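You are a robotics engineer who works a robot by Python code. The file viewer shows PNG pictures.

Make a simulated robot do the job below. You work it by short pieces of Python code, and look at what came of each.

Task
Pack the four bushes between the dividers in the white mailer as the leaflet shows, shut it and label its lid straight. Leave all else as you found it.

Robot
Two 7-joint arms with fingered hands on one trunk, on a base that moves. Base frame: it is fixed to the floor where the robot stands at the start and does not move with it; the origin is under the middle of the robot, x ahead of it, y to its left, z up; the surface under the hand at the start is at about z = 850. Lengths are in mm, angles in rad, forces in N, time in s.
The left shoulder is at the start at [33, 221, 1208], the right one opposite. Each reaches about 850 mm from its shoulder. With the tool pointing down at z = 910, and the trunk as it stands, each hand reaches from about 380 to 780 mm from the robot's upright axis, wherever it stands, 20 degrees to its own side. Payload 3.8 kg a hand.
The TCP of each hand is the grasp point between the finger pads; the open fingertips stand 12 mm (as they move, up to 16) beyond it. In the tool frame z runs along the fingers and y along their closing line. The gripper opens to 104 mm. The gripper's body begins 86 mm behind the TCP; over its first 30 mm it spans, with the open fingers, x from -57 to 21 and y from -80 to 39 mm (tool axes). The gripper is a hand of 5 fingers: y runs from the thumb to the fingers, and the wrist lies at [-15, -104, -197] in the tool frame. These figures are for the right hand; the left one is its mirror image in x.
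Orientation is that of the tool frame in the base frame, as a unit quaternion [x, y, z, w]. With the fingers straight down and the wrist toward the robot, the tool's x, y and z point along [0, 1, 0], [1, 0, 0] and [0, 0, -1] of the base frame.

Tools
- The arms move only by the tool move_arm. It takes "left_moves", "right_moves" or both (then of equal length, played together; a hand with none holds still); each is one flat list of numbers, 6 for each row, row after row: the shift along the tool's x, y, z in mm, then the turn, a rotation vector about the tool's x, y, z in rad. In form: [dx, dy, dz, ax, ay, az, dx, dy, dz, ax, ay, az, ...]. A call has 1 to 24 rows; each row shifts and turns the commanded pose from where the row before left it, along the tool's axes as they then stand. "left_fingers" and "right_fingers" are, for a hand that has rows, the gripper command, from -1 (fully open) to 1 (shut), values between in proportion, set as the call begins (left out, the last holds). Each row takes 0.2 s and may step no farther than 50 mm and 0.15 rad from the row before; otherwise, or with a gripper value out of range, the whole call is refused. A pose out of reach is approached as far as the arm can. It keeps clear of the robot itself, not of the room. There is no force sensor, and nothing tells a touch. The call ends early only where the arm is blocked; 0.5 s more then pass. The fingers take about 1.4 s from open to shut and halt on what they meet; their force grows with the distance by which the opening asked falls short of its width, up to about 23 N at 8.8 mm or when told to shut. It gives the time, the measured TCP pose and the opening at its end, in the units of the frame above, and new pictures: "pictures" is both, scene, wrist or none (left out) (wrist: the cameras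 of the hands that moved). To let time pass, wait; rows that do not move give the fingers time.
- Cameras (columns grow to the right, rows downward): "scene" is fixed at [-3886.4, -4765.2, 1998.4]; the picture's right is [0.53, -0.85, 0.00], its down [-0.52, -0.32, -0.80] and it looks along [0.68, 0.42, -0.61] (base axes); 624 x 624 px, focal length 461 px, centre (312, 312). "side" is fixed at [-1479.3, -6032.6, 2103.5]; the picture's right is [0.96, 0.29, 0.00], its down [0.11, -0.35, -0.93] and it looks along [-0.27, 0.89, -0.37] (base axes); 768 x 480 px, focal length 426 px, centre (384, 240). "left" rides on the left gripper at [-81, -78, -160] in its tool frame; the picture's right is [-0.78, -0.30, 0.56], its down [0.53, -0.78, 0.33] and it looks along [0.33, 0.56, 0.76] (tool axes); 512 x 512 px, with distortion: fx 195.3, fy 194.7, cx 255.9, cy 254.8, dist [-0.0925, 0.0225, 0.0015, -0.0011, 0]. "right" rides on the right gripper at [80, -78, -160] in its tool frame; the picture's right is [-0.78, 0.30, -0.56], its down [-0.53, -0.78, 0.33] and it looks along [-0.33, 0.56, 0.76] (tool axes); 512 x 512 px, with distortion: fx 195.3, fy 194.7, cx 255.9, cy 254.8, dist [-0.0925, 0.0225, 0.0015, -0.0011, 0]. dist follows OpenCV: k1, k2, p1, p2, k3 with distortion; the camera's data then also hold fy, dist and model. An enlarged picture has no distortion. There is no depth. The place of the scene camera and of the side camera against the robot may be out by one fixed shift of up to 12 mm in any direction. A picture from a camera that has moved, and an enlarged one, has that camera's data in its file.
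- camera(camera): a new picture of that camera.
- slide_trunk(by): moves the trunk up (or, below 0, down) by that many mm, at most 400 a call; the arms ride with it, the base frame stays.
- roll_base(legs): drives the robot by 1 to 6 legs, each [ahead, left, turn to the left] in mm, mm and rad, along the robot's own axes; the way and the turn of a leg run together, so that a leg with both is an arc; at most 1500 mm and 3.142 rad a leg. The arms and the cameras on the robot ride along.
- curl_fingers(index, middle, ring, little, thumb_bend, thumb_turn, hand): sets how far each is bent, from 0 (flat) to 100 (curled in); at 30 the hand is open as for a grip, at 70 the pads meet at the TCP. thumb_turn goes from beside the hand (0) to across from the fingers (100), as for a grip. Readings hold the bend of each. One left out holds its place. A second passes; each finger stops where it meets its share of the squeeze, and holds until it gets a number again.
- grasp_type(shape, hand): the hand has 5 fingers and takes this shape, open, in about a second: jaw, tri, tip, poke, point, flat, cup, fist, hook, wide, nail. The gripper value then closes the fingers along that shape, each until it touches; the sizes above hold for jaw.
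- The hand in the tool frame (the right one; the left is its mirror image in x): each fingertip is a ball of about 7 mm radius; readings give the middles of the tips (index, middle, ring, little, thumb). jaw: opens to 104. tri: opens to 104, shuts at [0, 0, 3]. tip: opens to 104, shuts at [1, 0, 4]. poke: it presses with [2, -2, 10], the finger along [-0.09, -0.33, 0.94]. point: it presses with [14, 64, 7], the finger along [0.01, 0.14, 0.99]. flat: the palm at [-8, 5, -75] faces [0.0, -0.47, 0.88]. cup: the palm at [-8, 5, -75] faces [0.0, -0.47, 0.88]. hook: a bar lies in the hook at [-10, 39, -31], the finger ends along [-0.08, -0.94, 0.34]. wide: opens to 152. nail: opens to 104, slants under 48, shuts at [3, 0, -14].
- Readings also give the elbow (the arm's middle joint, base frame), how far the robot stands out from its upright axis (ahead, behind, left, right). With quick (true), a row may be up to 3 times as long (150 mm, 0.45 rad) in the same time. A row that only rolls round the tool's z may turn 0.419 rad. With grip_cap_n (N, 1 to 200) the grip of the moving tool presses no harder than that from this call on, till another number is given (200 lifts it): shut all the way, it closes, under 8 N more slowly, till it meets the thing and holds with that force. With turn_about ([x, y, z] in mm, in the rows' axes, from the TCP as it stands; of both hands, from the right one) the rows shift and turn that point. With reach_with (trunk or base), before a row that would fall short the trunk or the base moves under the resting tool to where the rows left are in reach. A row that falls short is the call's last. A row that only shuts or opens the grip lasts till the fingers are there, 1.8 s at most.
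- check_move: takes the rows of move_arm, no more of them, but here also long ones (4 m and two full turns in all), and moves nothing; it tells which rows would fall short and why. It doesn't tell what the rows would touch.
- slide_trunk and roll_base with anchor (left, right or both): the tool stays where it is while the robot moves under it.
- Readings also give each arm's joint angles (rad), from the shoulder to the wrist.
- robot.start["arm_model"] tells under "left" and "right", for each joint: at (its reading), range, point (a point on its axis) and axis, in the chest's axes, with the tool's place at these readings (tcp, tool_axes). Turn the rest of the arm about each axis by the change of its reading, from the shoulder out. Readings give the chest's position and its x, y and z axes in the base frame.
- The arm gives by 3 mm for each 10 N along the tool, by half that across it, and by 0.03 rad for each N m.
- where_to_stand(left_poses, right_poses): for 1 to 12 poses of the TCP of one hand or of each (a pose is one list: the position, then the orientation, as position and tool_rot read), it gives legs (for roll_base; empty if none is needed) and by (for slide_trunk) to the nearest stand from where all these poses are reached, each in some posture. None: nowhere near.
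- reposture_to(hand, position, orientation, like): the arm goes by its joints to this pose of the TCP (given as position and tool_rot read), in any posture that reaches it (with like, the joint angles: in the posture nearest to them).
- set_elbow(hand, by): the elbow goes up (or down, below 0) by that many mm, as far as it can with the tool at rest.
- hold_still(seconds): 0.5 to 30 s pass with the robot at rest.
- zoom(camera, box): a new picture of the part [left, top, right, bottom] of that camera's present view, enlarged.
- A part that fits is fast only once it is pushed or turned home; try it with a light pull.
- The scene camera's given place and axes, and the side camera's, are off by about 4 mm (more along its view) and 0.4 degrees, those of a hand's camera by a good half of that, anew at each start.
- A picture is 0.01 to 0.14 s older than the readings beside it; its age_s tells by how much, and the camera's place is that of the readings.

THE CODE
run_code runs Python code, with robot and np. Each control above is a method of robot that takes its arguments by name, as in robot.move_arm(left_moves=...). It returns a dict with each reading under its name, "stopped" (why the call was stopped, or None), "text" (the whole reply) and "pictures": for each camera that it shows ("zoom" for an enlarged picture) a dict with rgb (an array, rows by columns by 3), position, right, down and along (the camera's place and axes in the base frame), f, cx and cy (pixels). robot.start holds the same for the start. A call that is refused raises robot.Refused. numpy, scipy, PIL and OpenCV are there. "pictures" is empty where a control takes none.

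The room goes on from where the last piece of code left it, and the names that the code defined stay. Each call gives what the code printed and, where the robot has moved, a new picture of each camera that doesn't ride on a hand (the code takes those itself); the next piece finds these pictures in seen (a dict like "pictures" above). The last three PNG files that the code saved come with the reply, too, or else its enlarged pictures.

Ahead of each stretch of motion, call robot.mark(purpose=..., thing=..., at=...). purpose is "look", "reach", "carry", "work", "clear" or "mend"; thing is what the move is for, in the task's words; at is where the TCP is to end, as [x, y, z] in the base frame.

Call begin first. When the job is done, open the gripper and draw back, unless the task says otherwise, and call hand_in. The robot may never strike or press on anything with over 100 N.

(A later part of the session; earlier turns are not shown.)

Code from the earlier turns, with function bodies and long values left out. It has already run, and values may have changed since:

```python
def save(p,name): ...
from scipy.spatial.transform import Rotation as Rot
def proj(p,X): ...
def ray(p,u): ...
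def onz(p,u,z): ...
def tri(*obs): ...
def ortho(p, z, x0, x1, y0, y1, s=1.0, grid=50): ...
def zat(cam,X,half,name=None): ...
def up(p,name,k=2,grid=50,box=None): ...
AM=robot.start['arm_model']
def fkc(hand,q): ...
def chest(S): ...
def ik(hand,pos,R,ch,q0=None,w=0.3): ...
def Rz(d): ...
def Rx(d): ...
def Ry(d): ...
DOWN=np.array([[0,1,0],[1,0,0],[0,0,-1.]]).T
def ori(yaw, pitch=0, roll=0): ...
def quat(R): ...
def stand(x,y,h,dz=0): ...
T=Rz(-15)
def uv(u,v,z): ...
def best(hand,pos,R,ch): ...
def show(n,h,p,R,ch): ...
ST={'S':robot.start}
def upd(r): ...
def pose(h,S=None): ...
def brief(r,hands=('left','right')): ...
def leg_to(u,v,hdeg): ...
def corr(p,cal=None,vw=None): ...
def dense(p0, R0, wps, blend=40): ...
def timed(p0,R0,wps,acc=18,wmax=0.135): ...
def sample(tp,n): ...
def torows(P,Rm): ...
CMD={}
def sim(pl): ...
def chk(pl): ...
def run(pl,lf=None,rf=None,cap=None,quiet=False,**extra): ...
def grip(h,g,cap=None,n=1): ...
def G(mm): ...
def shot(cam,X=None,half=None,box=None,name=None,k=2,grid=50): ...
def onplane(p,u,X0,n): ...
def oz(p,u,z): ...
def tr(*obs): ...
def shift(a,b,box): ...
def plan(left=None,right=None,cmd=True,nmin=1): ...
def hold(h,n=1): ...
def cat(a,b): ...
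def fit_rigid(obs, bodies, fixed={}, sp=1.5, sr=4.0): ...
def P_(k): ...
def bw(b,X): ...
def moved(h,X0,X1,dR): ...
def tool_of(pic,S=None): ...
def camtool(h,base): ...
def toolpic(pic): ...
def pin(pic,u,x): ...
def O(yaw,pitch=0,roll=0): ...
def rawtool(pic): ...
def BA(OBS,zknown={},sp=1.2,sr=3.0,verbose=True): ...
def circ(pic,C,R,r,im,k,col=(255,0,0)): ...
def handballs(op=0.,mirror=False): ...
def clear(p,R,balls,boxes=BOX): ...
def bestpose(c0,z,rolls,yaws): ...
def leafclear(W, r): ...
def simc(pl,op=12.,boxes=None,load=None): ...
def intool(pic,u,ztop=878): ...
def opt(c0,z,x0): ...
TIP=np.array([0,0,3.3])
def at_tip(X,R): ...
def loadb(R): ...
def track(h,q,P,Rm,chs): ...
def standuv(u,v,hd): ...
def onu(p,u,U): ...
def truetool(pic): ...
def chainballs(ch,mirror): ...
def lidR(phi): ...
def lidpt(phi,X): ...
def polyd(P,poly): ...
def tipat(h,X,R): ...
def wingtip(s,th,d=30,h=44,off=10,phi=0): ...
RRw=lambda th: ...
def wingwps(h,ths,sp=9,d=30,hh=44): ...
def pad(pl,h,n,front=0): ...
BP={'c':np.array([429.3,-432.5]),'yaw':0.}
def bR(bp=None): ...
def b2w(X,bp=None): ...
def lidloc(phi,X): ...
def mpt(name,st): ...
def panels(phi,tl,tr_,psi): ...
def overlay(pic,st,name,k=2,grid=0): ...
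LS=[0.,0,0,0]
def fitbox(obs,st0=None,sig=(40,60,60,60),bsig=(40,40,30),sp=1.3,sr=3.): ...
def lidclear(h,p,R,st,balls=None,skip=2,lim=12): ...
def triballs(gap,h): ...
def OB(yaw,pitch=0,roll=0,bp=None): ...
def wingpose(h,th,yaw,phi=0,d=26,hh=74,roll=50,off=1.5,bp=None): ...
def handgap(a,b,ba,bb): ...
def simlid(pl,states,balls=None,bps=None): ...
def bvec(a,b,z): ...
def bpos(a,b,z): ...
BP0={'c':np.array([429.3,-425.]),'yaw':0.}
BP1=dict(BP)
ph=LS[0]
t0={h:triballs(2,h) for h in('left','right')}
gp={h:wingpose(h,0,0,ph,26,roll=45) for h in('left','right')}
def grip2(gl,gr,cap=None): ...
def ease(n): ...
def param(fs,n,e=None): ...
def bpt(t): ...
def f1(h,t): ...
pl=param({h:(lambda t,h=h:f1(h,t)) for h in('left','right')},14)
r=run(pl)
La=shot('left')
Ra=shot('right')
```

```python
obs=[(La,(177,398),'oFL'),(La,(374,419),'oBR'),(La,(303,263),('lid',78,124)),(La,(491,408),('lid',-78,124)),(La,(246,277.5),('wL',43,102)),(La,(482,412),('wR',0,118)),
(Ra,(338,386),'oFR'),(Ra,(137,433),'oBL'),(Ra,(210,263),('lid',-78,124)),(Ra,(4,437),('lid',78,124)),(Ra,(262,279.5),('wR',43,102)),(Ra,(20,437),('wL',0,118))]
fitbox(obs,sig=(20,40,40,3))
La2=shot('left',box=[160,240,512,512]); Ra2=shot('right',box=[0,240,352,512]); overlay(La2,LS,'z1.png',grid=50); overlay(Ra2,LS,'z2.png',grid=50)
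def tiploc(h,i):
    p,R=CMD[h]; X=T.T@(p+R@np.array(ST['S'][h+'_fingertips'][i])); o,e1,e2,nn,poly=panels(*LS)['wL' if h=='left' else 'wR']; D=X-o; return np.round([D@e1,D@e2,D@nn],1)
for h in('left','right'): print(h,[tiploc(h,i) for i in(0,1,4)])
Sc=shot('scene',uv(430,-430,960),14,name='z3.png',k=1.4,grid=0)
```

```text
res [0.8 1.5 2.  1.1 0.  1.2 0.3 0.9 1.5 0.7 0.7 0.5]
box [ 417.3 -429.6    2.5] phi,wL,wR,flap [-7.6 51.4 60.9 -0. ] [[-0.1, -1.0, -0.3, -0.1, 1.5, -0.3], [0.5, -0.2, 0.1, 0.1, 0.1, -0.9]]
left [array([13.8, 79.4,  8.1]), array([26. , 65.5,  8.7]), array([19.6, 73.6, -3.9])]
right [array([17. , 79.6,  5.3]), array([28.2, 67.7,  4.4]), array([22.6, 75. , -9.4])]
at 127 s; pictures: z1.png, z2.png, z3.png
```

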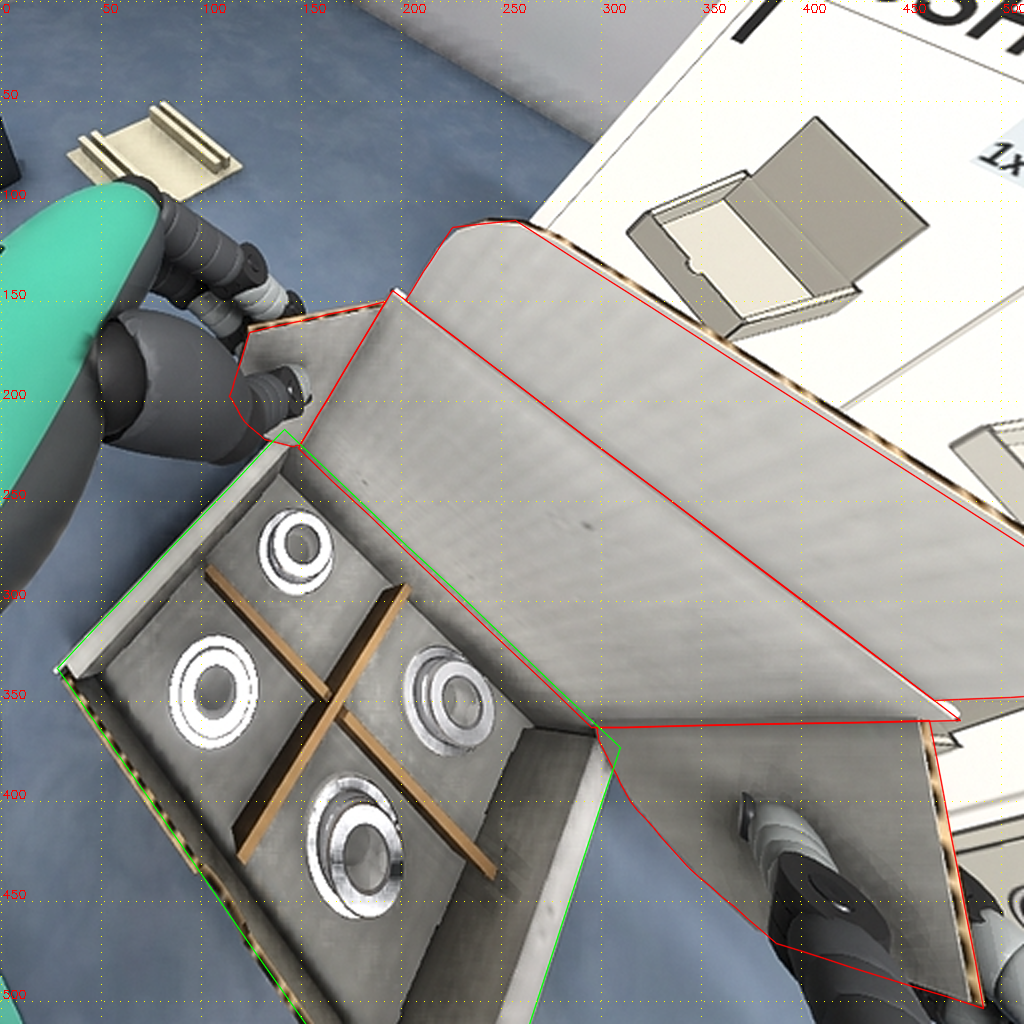

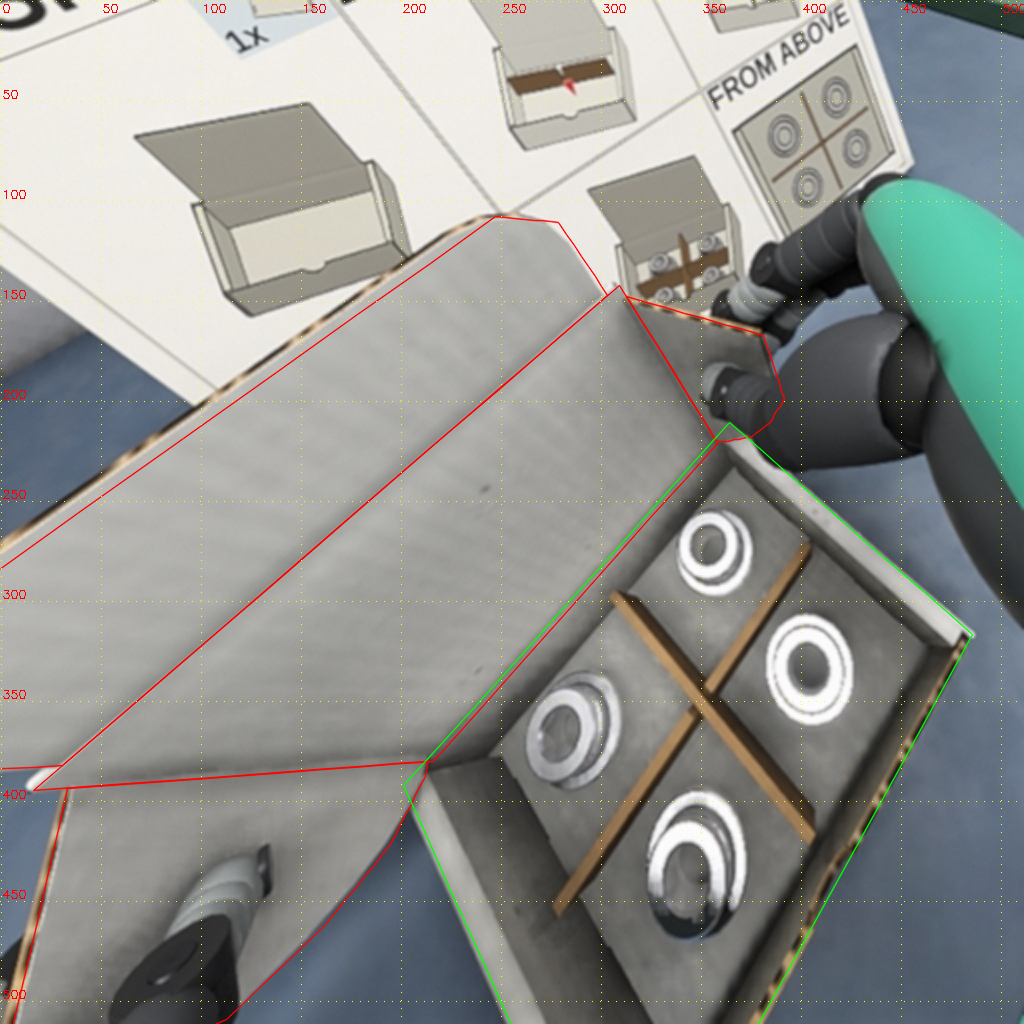

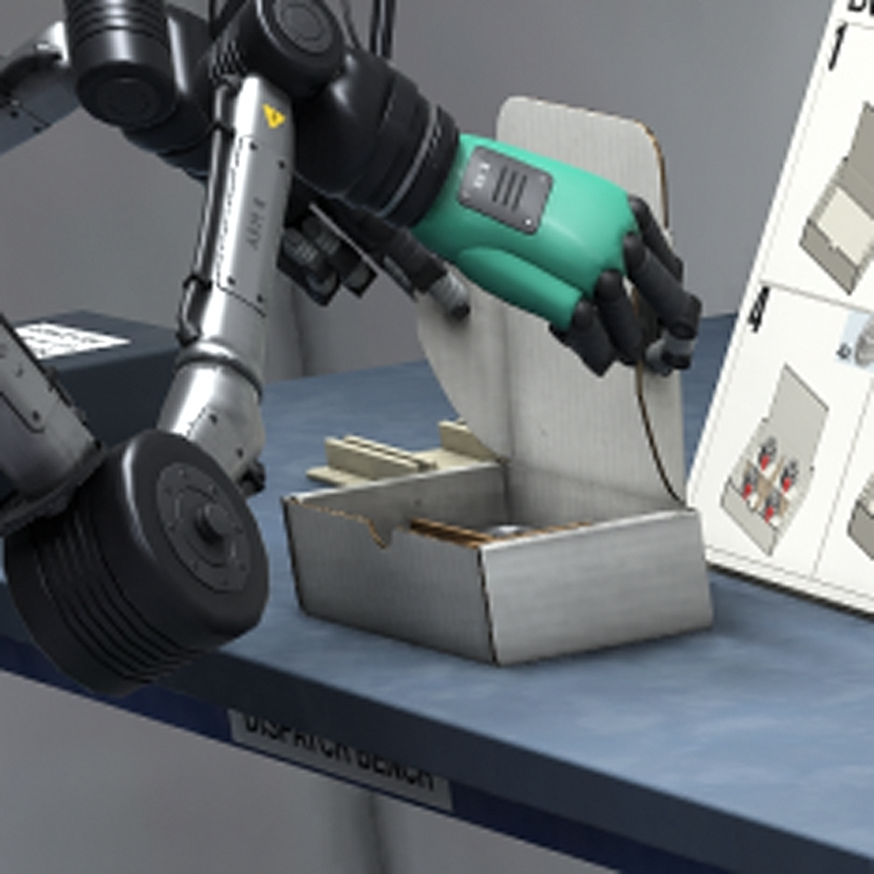

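```python
GAPW=50; tw={h:triballs(GAPW,h) for h in('left','right')}
def pushpose(h,th,yaw=42,roll=58,d=32,hh=74,off=10.2,phi=None):
    phi=LS[0] if phi is None else phi; s=1 if h=='left' else -1; R=T@bR()@lidR(phi)@Rz(s*yaw)@Rx(-s*roll)@DOWN
    X=T@b2w(mpt(('wL' if s>0 else 'wR',d,hh,off),(phi,th,th,0))); return X-R@np.array([0,7+GAPW/2,3.8]),R
ch=chest(ST['S'])
for h in('left','right'):
    q=np.array(ST['S'][h+'_joint angles'])
    for th in(30,50,75,95,115,125):
        p,R=pushpose(h,th); q,e,el=ik(h,p,R,ch,q); print(h,th,lidclear(h,p,R,(LS[0],th,th,0),tw[h]),round(e,1),q.round(2),(T.T@p).round(0),handgap(pushpose('left',th),pushpose('right',th),tw['left'],tw['right']))
    print((T.T@CMD[h][0]).round(0))
```

```text
left 30 {'wL': (-1.0, 'mid0')} 0.0 [ 0.59  0.59 -0.74  2.08  0.09 -1.27  2.06] [ 453. -336.  987.] 122.2
left 50 {'wL': (-0.6, 'idx0')} 0.0 [ 0.57  0.59 -0.74  2.11  0.07 -1.3   2.07] [ 443. -341.  988.] 113.4
left 75 {'wL': (-2.4, 'idx0')} 0.0 [ 0.57  0.57 -0.76  2.14  0.04 -1.33  2.09] [ 433. -352.  989.] 92.9
left 95 {'wL': (-3.5, 'idx0')} 0.0 [ 0.57  0.54 -0.79  2.14  0.02 -1.36  2.09] [ 429. -363.  990.] 71.4
left 115 {'wL': (-4.1, 'idx0')} 0.0 [ 0.59  0.5  -0.81  2.12 -0.   -1.38  2.1 ] [ 429. -374.  990.] 48.1
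left 125 {'wL': (-4.3, 'idx0')} 0.0 [ 0.6   0.48 -0.82  2.11 -0.01 -1.38  2.1 ] [ 430. -380.  990.] 36.6
[ 471. -335.  985.]
right 30 {'wR': (-1.0, 'mid0')} 0.0 [ 0.34  0.43 -0.36  2.09  0.17 -1.19  1.64] [ 461. -520.  987.] 122.2
right 50 {'wR': (-0.6, 'idx0')} 0.0 [ 0.32  0.43 -0.36  2.13  0.15 -1.21  1.65] [ 450. -516.  988.] 113.4
right 75 {'wR': (-2.4, 'idx0')} 0.0 [ 0.3   0.42 -0.38  2.16  0.12 -1.24  1.67] [ 440. -506.  989.] 92.9
right 95 {'wR': (-3.5, 'idx0')} 0.0 [ 0.3   0.4  -0.41  2.17  0.09 -1.25  1.69] [ 435. -495.  990.] 71.4
right 115 {'wR': (-4.1, 'idx0')} 0.0 [ 0.32  0.38 -0.44  2.17  0.06 -1.27  1.7 ] [ 434. -484.  990.] 48.1
right 125 {'wR': (-4.3, 'idx0')} 0.0 [ 0.32  0.36 -0.45  2.16  0.04 -1.27  1.7 ] [ 435. -478.  990.] 36.6
[ 471. -515.  985.]
at 127 s; pictures: none, as the robot has not moved
```

```python
pl=plan(left=[pushpose('left',30)+(9,)],right=[pushpose('right',30)+(9,)])
pl={h:pad(pl,h,len(pl[h][0])+1,front=2) for h in pl}
run(pl,lf=G(GAPW),rf=G(GAPW))
La=shot('left',box=[160,200,512,512]); Ra=shot('right',box=[0,200,352,512]); overlay(La,LS,'z1.png',grid=50); overlay(Ra,LS,'z2.png',grid=50)
```

```text
left rows 6 err uvz [-1.7  0.2 -0.4] rot err deg [-0.17 -0.15 -0.17]
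right rows 6 err uvz [ 0.5 -0.8  0.4] rot err deg [-0.05  0.05 -0.37]
t 130.1 stopped None base [-203.5, -369.1, -0.25] chest [-208.5, -370.5, 1211.2]
  left xyz [ 349.1 -441.4  986.3] uvz [ 451.4 -336.   986.3] gap 50.5 elbow uv [ 72. -41. 996.] q [ 0.59  0.6  -0.75  2.09  0.09 -1.27  2.08]
  right xyz [ 311.1 -622.2  987.1] uvz [ 461.5 -520.5  987.1] gap 50.0 elbow uv [  32. -746.  953.] q [ 0.35  0.43 -0.36  2.08  0.17 -1.2   1.65]
at 130 s; pictures: scene, side, z1.png, z2.png
```

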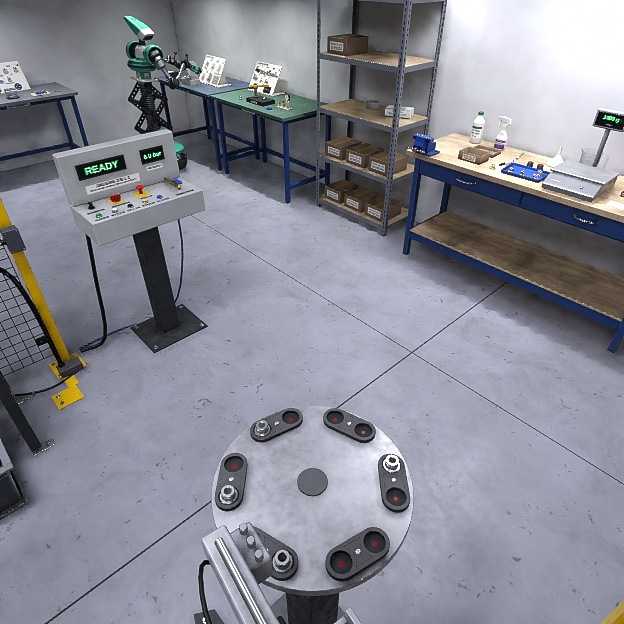

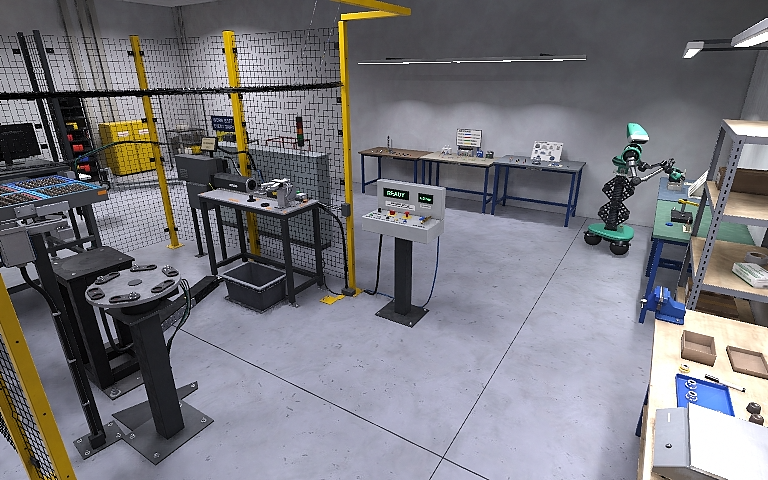

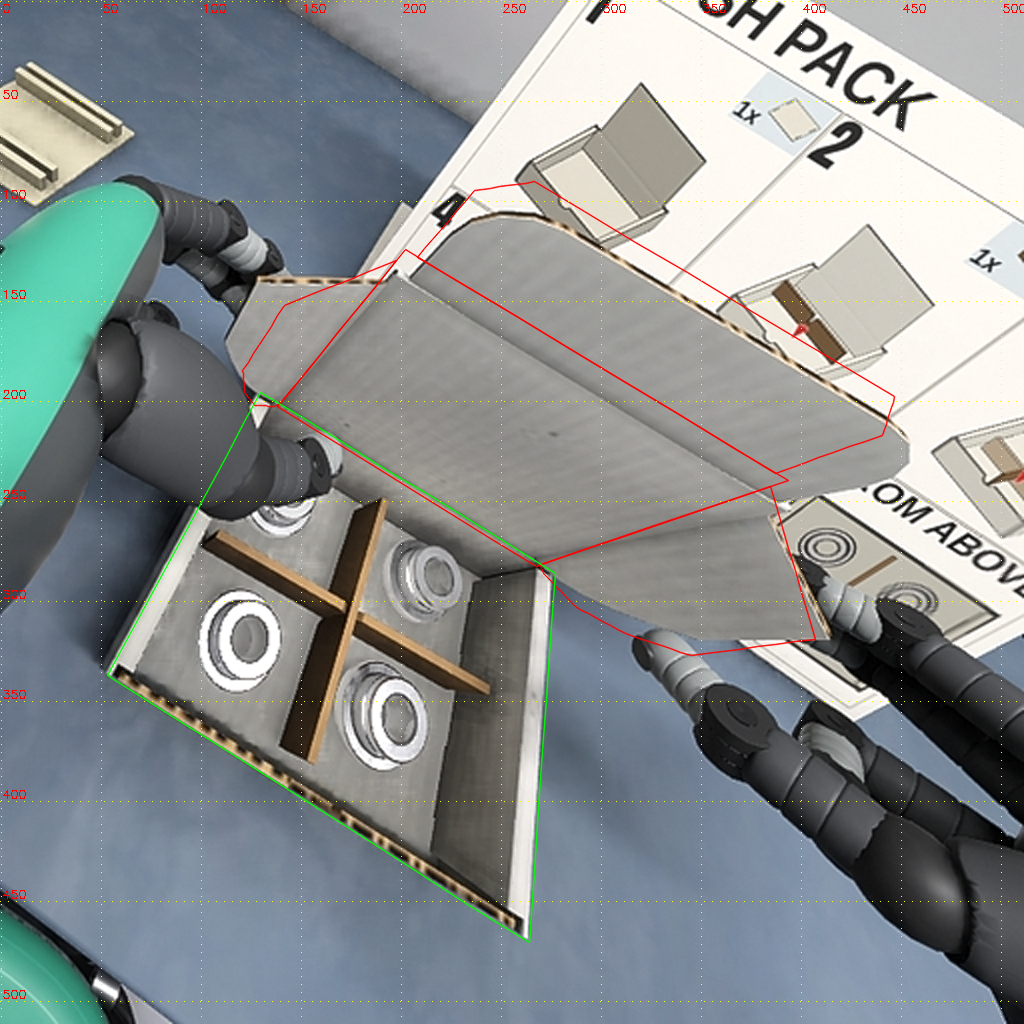

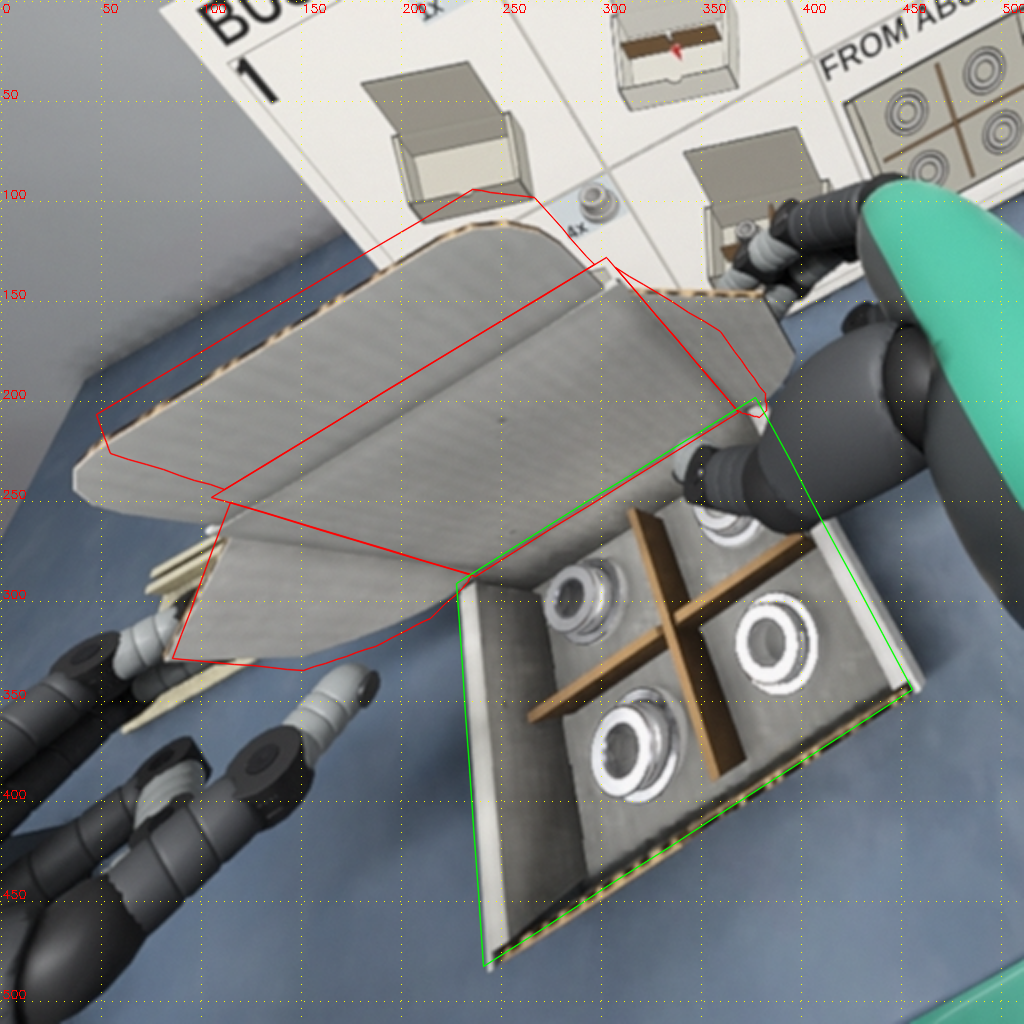

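```python
obs=[(La,(53,337),'oFL'),(La,(264,470),'oFR'),(La,(278,291),'oBR'),(La,(198,135),('lid',78,124)),(La,(395,253),('lid',-78,124)),(La,(129,142),('wL',43,102)),(La,(411,320),('wR',43,102)),(La,(113,171),('wL',43,58)),
(Ra,(463,344),'oFR'),(Ra,(245,486),'oFL'),(Ra,(230,296),'oBL'),(Ra,(308,139),('lid',-78,124)),(Ra,(103,266),('lid',78,124)),(Ra,(382,148),('wR',43,102)),(Ra,(89,329),('wL',43,102)),(Ra,(398,177),('wR',43,58))]
fitbox(obs,sig=(20,40,40,3))
for h in('left','right'): print(h,[tiploc(h,i) for i in(0,1,4)],ST['S'][h+'_bend'])
```

```text
res [1.2 0.5 3.7 0.1 0.4 0.5 3.6 0.2 1.4 0.7 2.1 0.9 0.6 0.6 4.7 0.3]
box [ 415.9 -431.     2.7] phi,wL,wR,flap [-2.9 25.2 30.5 -0. ] [[0.6, -0.0, -2.4, 0.2, 0.5, -0.5], [-1.0, -0.5, -0.2, 0.6, -1.2, 1.8]]
left [array([24.9, 80.4, 16.6]), array([35.7, 65.7, 14.2]), array([ 12.4,  78.6, -47.4])] [51.0, 50.0, 95.0, 96.0, 51.0, 100.0]
right [array([23.1, 81.8, 17.5]), array([31.9, 67.1, 15. ]), array([ 14.7,  78.9, -47.7])] [50.0, 51.0, 95.0, 96.0, 51.0, 100.0]
at 130 s; pictures: none, as the robot has not moved
```

```python
def f2(h,t): return pushpose(h,25+90*t,d=33)
pl=param({h:(lambda t,h=h:f2(h,t)) for h in('left','right')},12)
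simlid(pl,lambda t:(LS[0],25+90*t*t*(3-2*t),25+90*t*t*(3-2*t),0),tw)
robot.mark(purpose='work',thing='wings of the lid',at=pl['right'][0][-1].tolist())
r=run(pl)
for h in('left','right'): print(h,r[h+'_bend'],[r[h+'_fingertips'][i] for i in(0,1,4)])
LS[1]=LS[2]=120
La=shot('left',box=[160,200,512,512]); Ra=shot('right',box=[0,200,352,512]); overlay(La,LS,'z1.png',grid=50); overlay(Ra,LS,'z2.png',grid=50)
```

```text
left start offset [ 5.5 -1.5  2.2]
right start offset [5.3 1.4 2.2]
left rows 12 ik err 0.0 margin 0.35 j 4 elbow low [ 64. -60. 981.] end [ 64. -60. 981.] [ 0.54  0.53 -0.85  2.16 -0.13 -1.32  2.16]
right rows 12 ik err 0.0 margin 0.31 j 4 elbow low [   4. -734.  941.] end [   4. -734.  941.] [ 0.23  0.4  -0.44  2.21 -0.02 -1.15  1.72]
left near: {'wL': (-4.4, 'idx0', 10)}
right near: {'wR': (-4.6, 'idx0', 10)}
hand gap 47.2
left rows 12 err uvz [-1.4 -3.5 -0.4] rot err deg [-0.32  0.11 -0.32]
right rows 12 err uvz [-0.7 -0.5  2.4] rot err deg [ 0.26 -0.03  0.11]
t 132.9 stopped None base [-203.5, -369.1, -0.25] chest [-209.9, -369.7, 1212.0]
  left xyz [ 305.8 -475.3  985.6] uvz [ 418.4 -380.   985.6] gap 49.9 elbow uv [ 62. -61. 980.] q [ 0.53  0.52 -0.84  2.16 -0.13 -1.32  2.15]
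  right xyz [ 284.2 -578.7  988.4] uvz [ 424.3 -485.4  988.4] gap 50.4 elbow uv [   5. -730.  941.] q [ 0.23  0.39 -0.43  2.21 -0.01 -1.15  1.71]
left [51.0, 51.0, 95.0, 96.0, 51.0, 100.0] [[-8.1, 31.6, 4.9], [9.3, 30.9, 4.0], [0.2, -33.1, 3.0]]
right [50.0, 50.0, 95.0, 96.0, 51.0, 100.0] [[8.8, 32.2, 3.3], [-9.4, 32.7, 4.5], [0.2, -33.0, 3.0]]
at 133 s; pictures: scene, side, z1.png, z2.png
```

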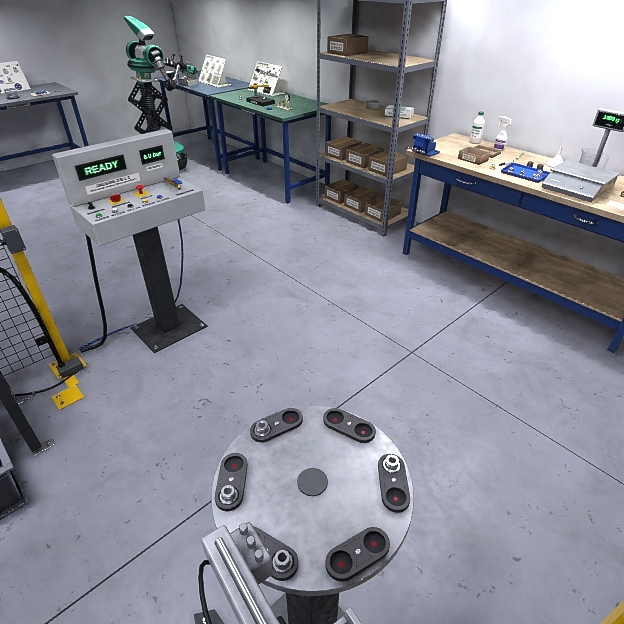

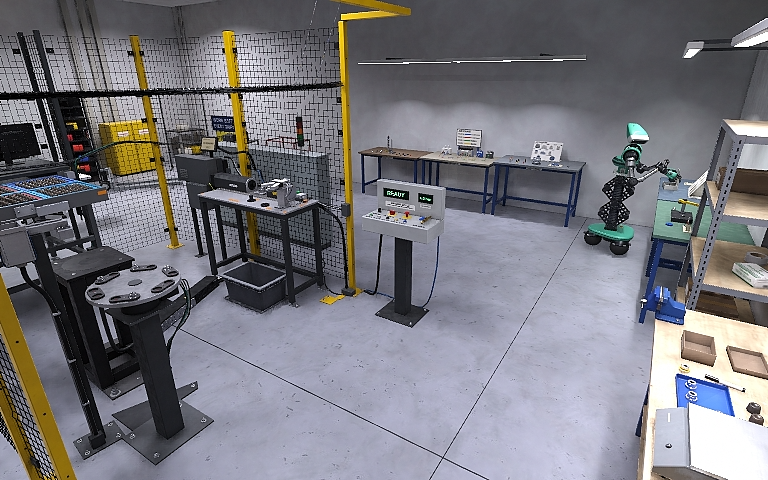

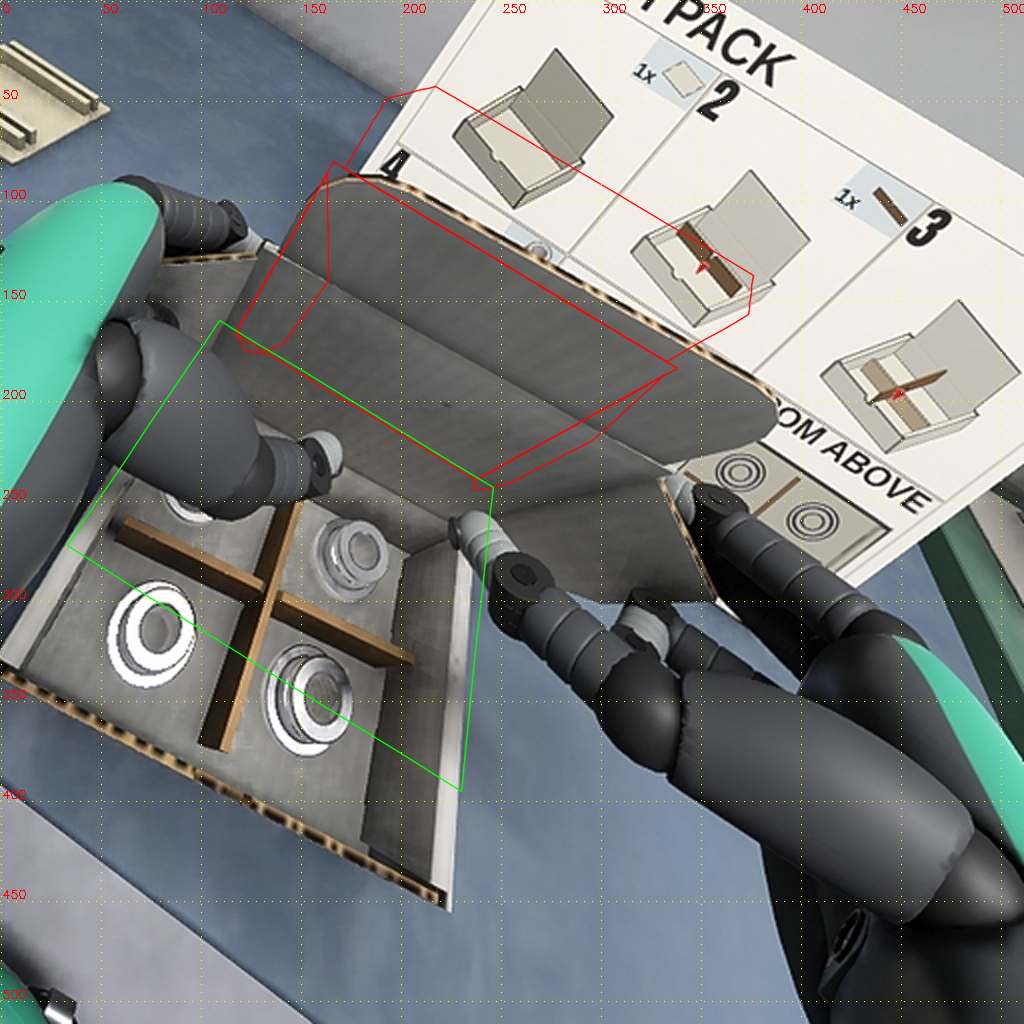

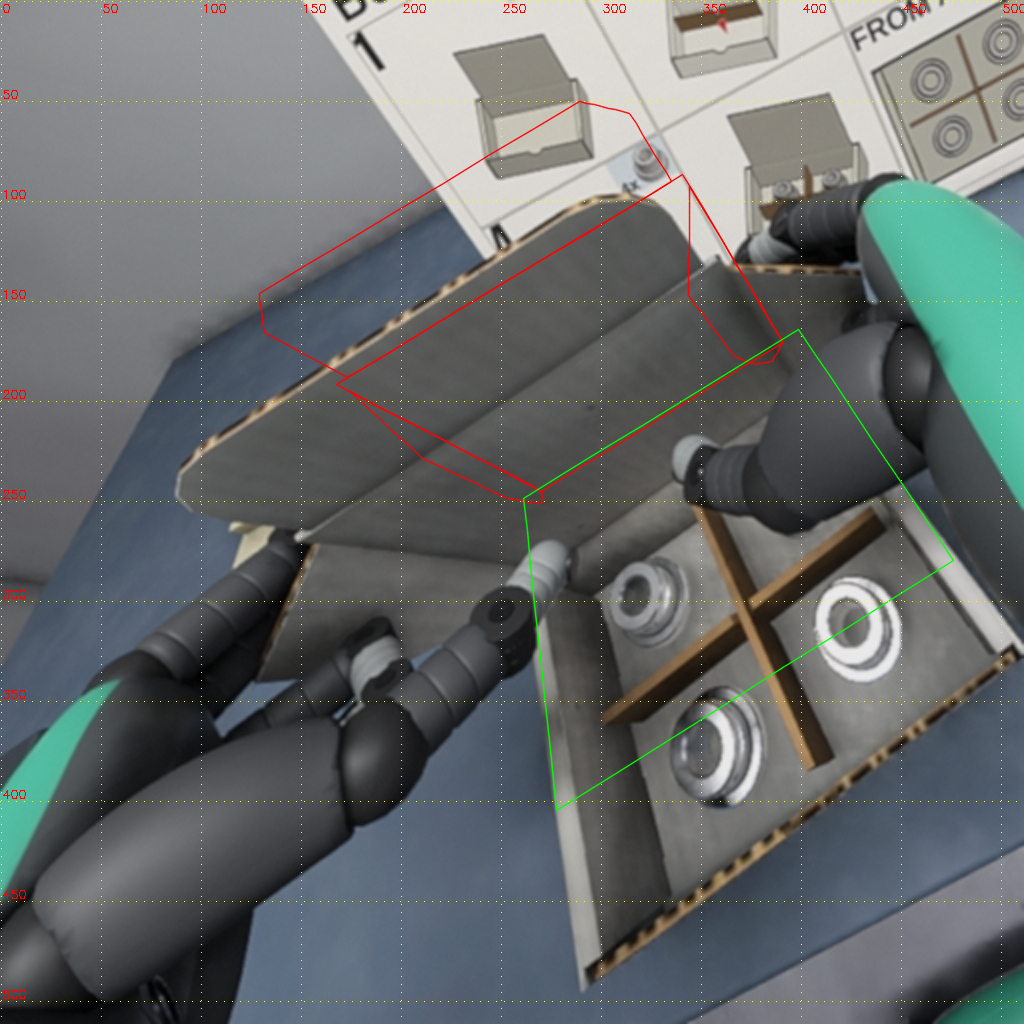

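```python
import inspect
La=shot('left',name='z1.png',k=2); Ra=shot('right',name='z2.png',k=2)
Sd=shot('side',X=uv(390,-430,950),half=45,name='z3.png',k=1,grid=0)
```

```text
at 133 s; pictures: z1.png, z2.png, z3.png
```

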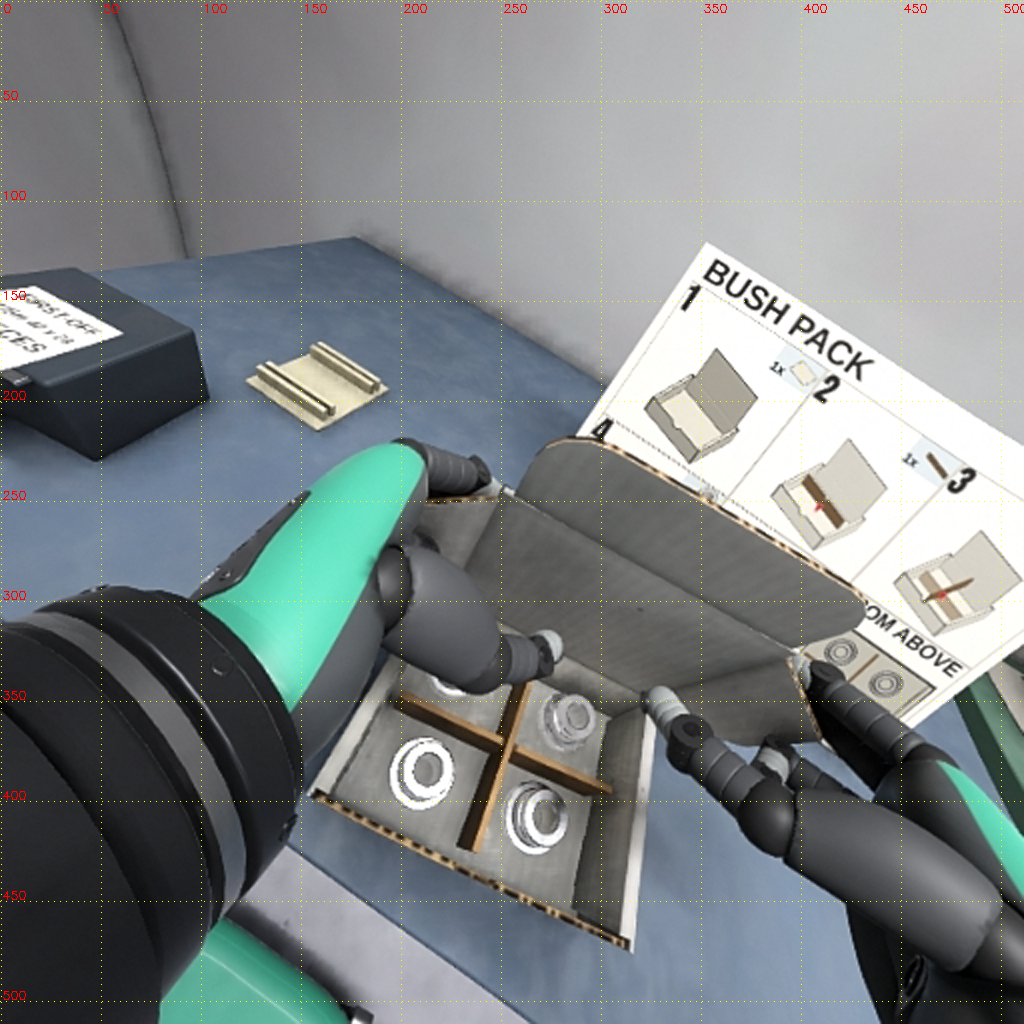

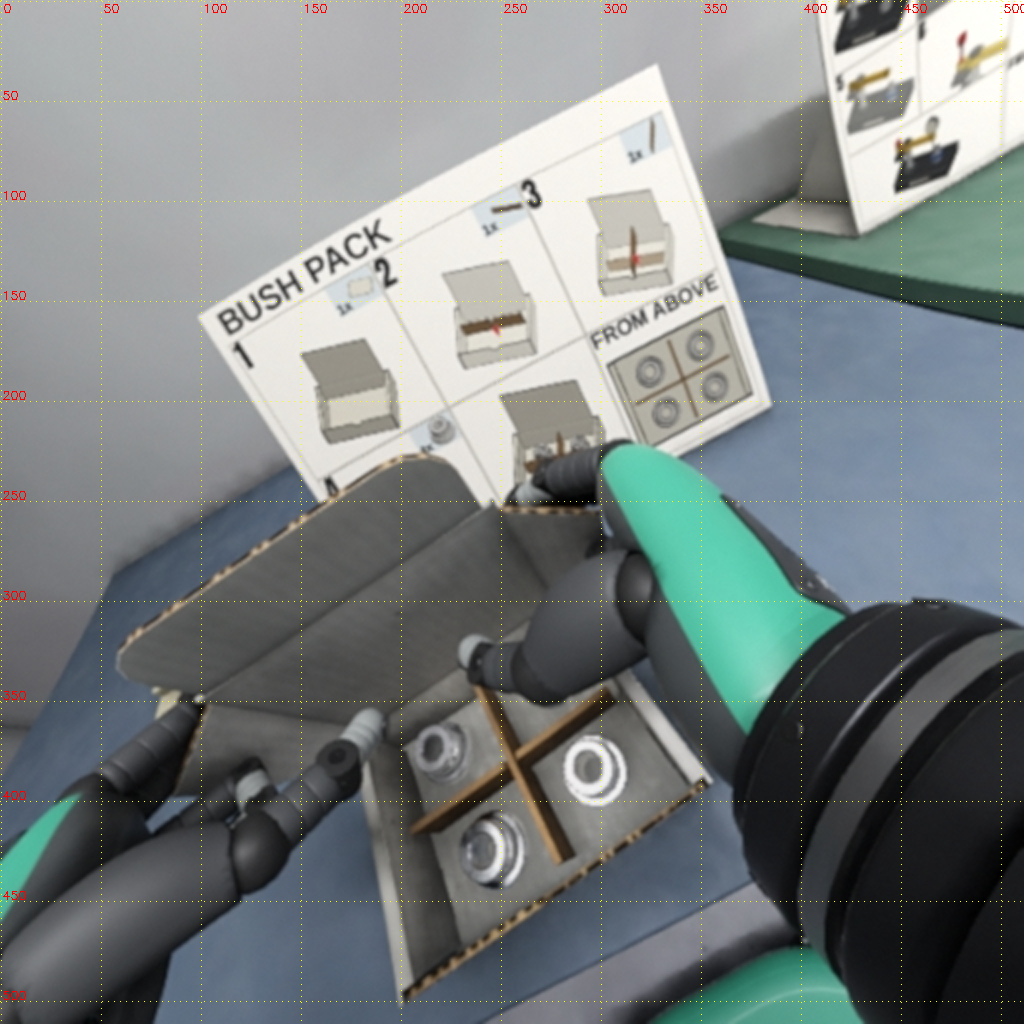

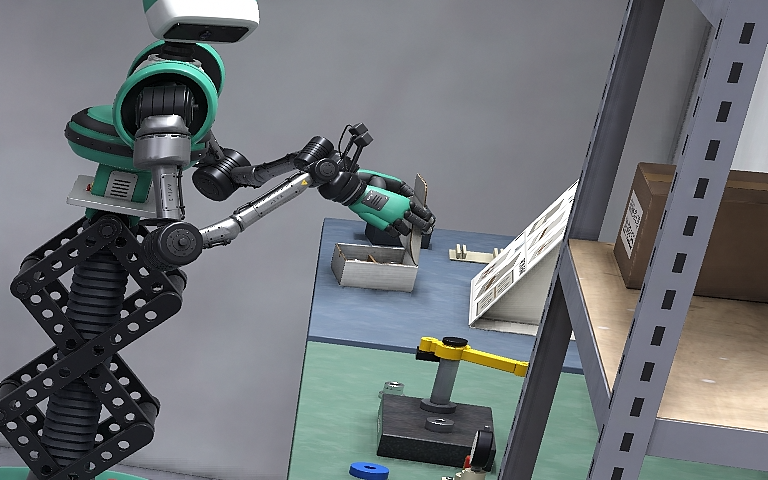

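```python
LS[:]=[0,35,35,0]; BP.update(c=np.array([378.,-433.]),yaw=2.)
obs=[(La,(315.5,475),'oFR'),(La,(153.5,397),'oFL'),(La,(326,351),'oBR'),(La,(397,326),('lid',-78,124)),(La,(253,245),('lid',78,124)),(La,(408,371),('wR',43,102)),
     (Ra,(201,501),'oFL'),(Ra,(355,391),'oFR'),(Ra,(100,350),('lid',78,124)),(Ra,(247,252),('lid',-78,124)),(Ra,(85,398),('wL',43,102))]
fitbox(obs)
overlay(La,LS,'z1.png',grid=50); overlay(Ra,LS,'z2.png',grid=50)
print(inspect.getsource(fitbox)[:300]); print(ST['S']['text'][:2500])
```

```text
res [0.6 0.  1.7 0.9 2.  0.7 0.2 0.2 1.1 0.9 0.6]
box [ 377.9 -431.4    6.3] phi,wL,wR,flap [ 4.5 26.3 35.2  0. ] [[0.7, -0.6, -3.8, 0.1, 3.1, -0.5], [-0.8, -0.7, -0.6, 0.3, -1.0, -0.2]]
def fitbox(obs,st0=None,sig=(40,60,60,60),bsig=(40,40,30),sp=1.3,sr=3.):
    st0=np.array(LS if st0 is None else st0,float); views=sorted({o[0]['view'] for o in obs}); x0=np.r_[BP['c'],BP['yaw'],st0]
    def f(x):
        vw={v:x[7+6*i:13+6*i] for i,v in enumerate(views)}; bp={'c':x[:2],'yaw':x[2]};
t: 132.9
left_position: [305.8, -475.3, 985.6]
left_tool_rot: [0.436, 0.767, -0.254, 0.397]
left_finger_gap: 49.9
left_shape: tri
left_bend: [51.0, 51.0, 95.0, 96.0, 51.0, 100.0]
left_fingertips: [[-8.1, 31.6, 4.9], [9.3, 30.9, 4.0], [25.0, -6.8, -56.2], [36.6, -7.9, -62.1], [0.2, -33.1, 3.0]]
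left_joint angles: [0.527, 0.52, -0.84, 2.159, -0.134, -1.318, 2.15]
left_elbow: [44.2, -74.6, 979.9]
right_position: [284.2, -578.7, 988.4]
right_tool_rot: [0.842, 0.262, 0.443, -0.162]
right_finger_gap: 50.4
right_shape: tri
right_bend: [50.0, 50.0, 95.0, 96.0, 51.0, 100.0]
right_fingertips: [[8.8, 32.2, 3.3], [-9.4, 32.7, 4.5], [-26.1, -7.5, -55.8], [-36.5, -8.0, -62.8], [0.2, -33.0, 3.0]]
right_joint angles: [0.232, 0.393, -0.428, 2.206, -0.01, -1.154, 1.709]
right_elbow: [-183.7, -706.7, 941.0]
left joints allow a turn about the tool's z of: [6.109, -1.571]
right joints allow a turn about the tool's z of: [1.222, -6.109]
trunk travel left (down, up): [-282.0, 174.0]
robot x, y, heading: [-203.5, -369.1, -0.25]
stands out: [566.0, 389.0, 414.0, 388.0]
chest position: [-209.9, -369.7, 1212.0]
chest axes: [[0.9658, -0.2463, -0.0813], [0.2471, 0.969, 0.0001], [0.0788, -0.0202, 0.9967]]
at 133 s; pictures: z1.png, z2.png
```

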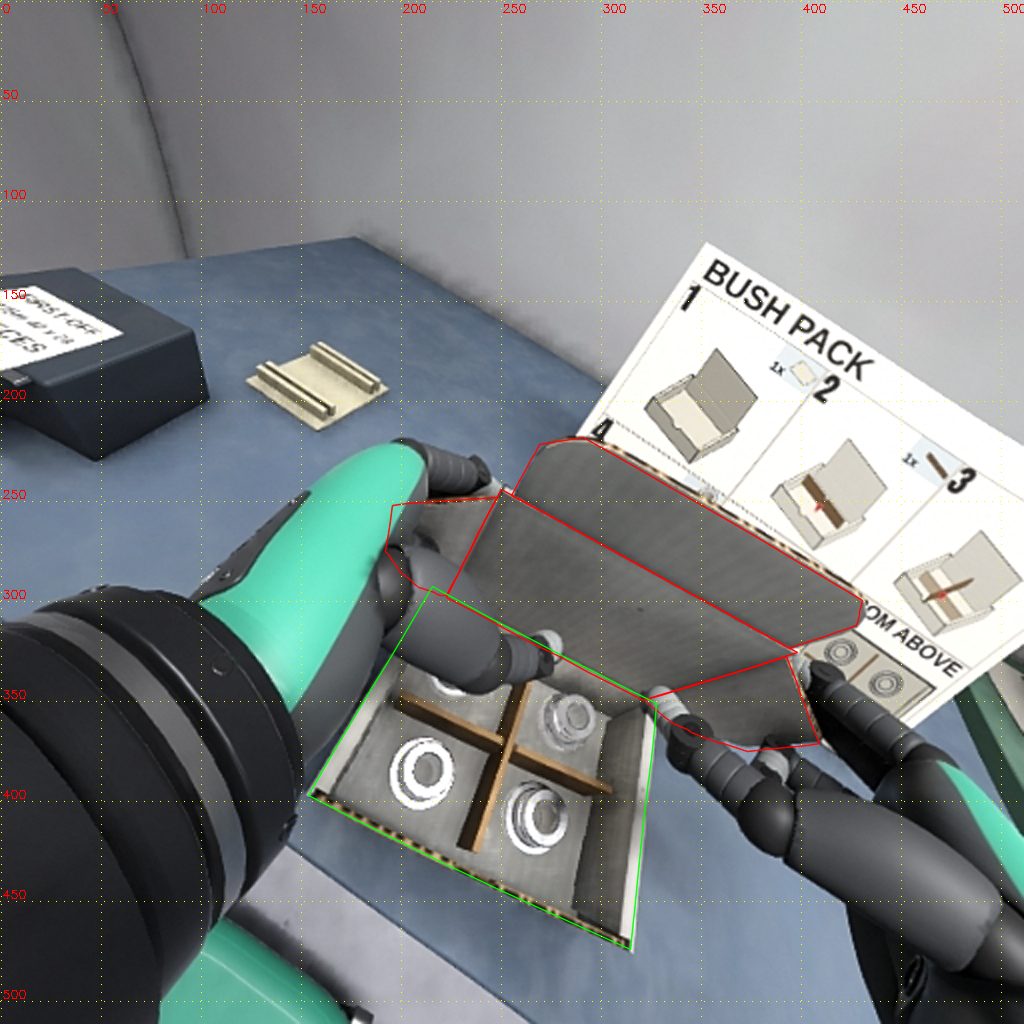

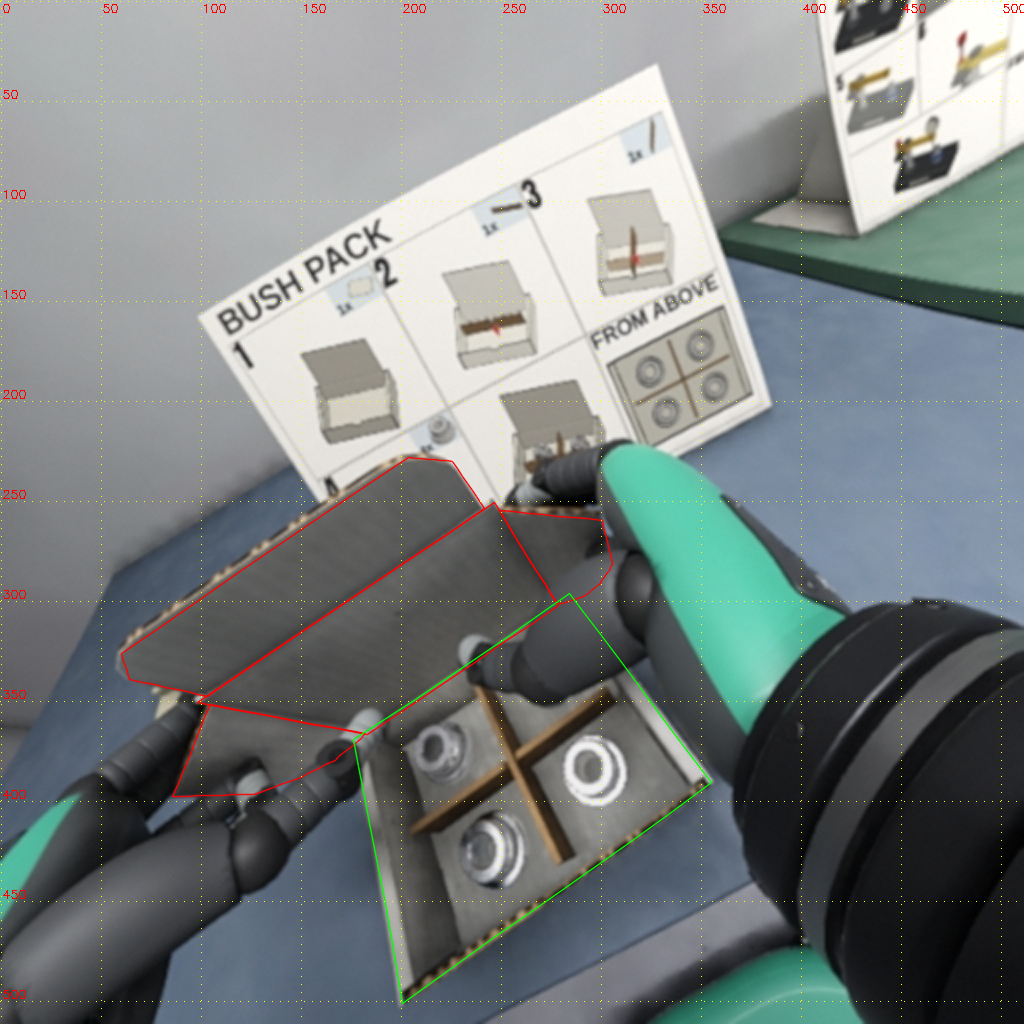

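```python
print(np.array(AM['left']['range']).round(2).tolist(), np.array(AM['right']['range']).round(2).tolist(), TIP)
def flappose(psi,alpha,phi=-3,b=-48,d=27,roll=55,yaw=0,dz=0,off=1.5):
    R=T@bR()@lidR(phi+alpha)@Rz(yaw)@Rx(roll)@DOWN
    X=T@b2w(mpt(('flap',b,d,off),(phi,0,0,psi)))+[0,0,dz]; return X-R@TIP,R
ch=chest(ST['S']); rg=np.array(AM['right']['range'])
for roll in (30,45,60,75):
    q=np.array(ST['S']['right_joint angles']); print('roll',roll)
    for psi,al in [(0,0),(15,28),(45,55),(75,75),(107,95)]:
        p,R=flappose(psi,al,roll=roll); q,e,el=ik('right',p,R,ch,q)
        print('  ',psi,round(e,1),q.round(2),np.minimum(q-rg[:,0],rg[:,1]-q).min().round(2),(T.T@el).round(0),'wrist',(T.T@(p+R@[-15,-104,-197])).round(0),{k:v for k,v in lidclear('right',p,R,(-3,26,31,psi),triballs(3,'right')).items() if k!='flap'})
```

```text
[[-1.15, 2.97], [-0.4, 2.57], [-2.57, 2.57], [0.03, 2.51], [-2.86, 2.86], [-2.01, 2.01], [-3.0, 3.0]] [[-1.15, 2.97], [-0.4, 2.57], [-2.57, 2.57], [0.03, 2.51], [-2.86, 2.86], [-2.01, 2.01], [-3.0, 3.0]] [0.  0.  3.3]
roll 30
   0 0.0 [ 0.95  0.56 -0.58  1.77  0.98 -1.39  0.83] 0.62 [ 149. -769. 1062.] wrist [ 373. -594. 1229.] {}
   15 0.0 [ 0.6   0.67 -0.49  2.08  0.65 -0.94  0.8 ] 0.43 [  79. -801. 1016.] wrist [ 297. -602. 1164.] {}
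   45 0.0 [ 0.21  0.58 -0.36  2.15  0.29 -0.38  0.64] 0.36 [  -4. -781.  964.] wrist [ 254. -607. 1072.] {}
   75 0.0 [ 0.06  0.47 -0.34  2.01  0.15  0.14  0.47] 0.5 [ -40. -755.  944.] wrist [ 250. -608.  993.] {}
   107 0.0 [ 0.11  0.37 -0.38  1.72  0.07  0.68  0.35] 0.77 [ -28. -728.  934.] wrist [ 277. -605.  916.] {}
roll 45
   0 0.0 [ 0.71  0.36 -0.26  1.77  0.97 -1.4   0.71] 0.61 [ 123. -727. 1004.] wrist [ 375. -633. 1194.] {}
   15 0.0 [ 0.41  0.38 -0.18  1.99  0.93 -0.95  0.39] 0.52 [  51. -733.  959.] wrist [ 316. -640. 1132.] {}
   45 0.0 [ 0.15  0.28 -0.11  2.01  1.33 -0.56 -0.42] 0.51 [ -14. -709.  930.] wrist [ 286. -643. 1051.] {}
   75 0.0 [ 0.08  0.08 -0.01  1.86  1.96 -0.69 -1.37] 0.48 [ -35. -655.  918.] wrist [ 288. -643.  982.] {}
   107 0.0 [ 0.16 -0.1   0.12  1.58  2.19 -1.1  -1.9 ] 0.31 [ -12. -607.  921.] wrist [ 316. -640.  917.] {'wR': (8.7, 'lit4')}
roll 60
   0 0.0 [ 0.59  0.31 -0.13  1.74  1.12 -1.28  0.67] 0.71 [  99. -716.  980.] wrist [ 376. -662. 1150.] {}
   15 0.0 [ 0.37  0.24 -0.04  1.86  1.24 -0.97  0.14] 0.64 [  44. -698.  945.] wrist [ 337. -666. 1093.] {}
   45 0.0 [ 0.23  0.07  0.07  1.81  1.63 -0.9  -0.67] 0.47 [   9. -654.  926.] wrist [ 323. -668. 1024.] {}
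   75 0.0 [ 0.24 -0.08  0.18  1.65  1.88 -1.12 -1.24] 0.32 [  10. -612.  926.] wrist [ 332. -667.  969.] {}
   107 0.0 [ 0.35 -0.13  0.26  1.37  2.04 -1.41 -1.69] 0.27 [  40. -600.  937.] wrist [ 362. -663.  919.] {'lid': (11.9, 'mid0'), 'wR': (0.9, 'lit0')}
roll 75
   0 0.0 [ 0.5   0.27 -0.07  1.7   1.3  -1.15  0.61] 0.67 [  77. -706.  963.] wrist [ 375. -679. 1100.] {'lid': (6.7, 'ring6'), 'wR': (7.8, 'lit4')}
   15 0.0 [ 0.38  0.12  0.05  1.69  1.51 -1.04 -0.05] 0.53 [  48. -668.  941.] wrist [ 360. -680. 1047.] {'lid': (7.9, 'ring4')}
   45 0.0 [ 0.36 -0.04  0.18  1.56  1.77 -1.19 -0.73] 0.36 [  44. -625.  936.] wrist [ 364. -680.  993.] {'lid': (7.7, 'ring4'), 'wR': (11.5, 'ring4')}
   75 0.0 [ 0.42 -0.09  0.26  1.38  1.92 -1.4  -1.18] 0.31 [  59. -610.  944.] wrist [ 381. -678.  953.] {'lid': (7.0, 'ring4'), 'wR': (6.6, 'ring4')}
   107 0.0 [ 0.55 -0.09  0.3   1.09  2.01 -1.66 -1.59] 0.31 [  93. -613.  962.] wrist [ 414. -674.  921.] {'lid': (5.8, 'ring6'), 'wR': (-2.8, 'ring0')}
at 133 s; pictures: none, as the robot has not moved
```

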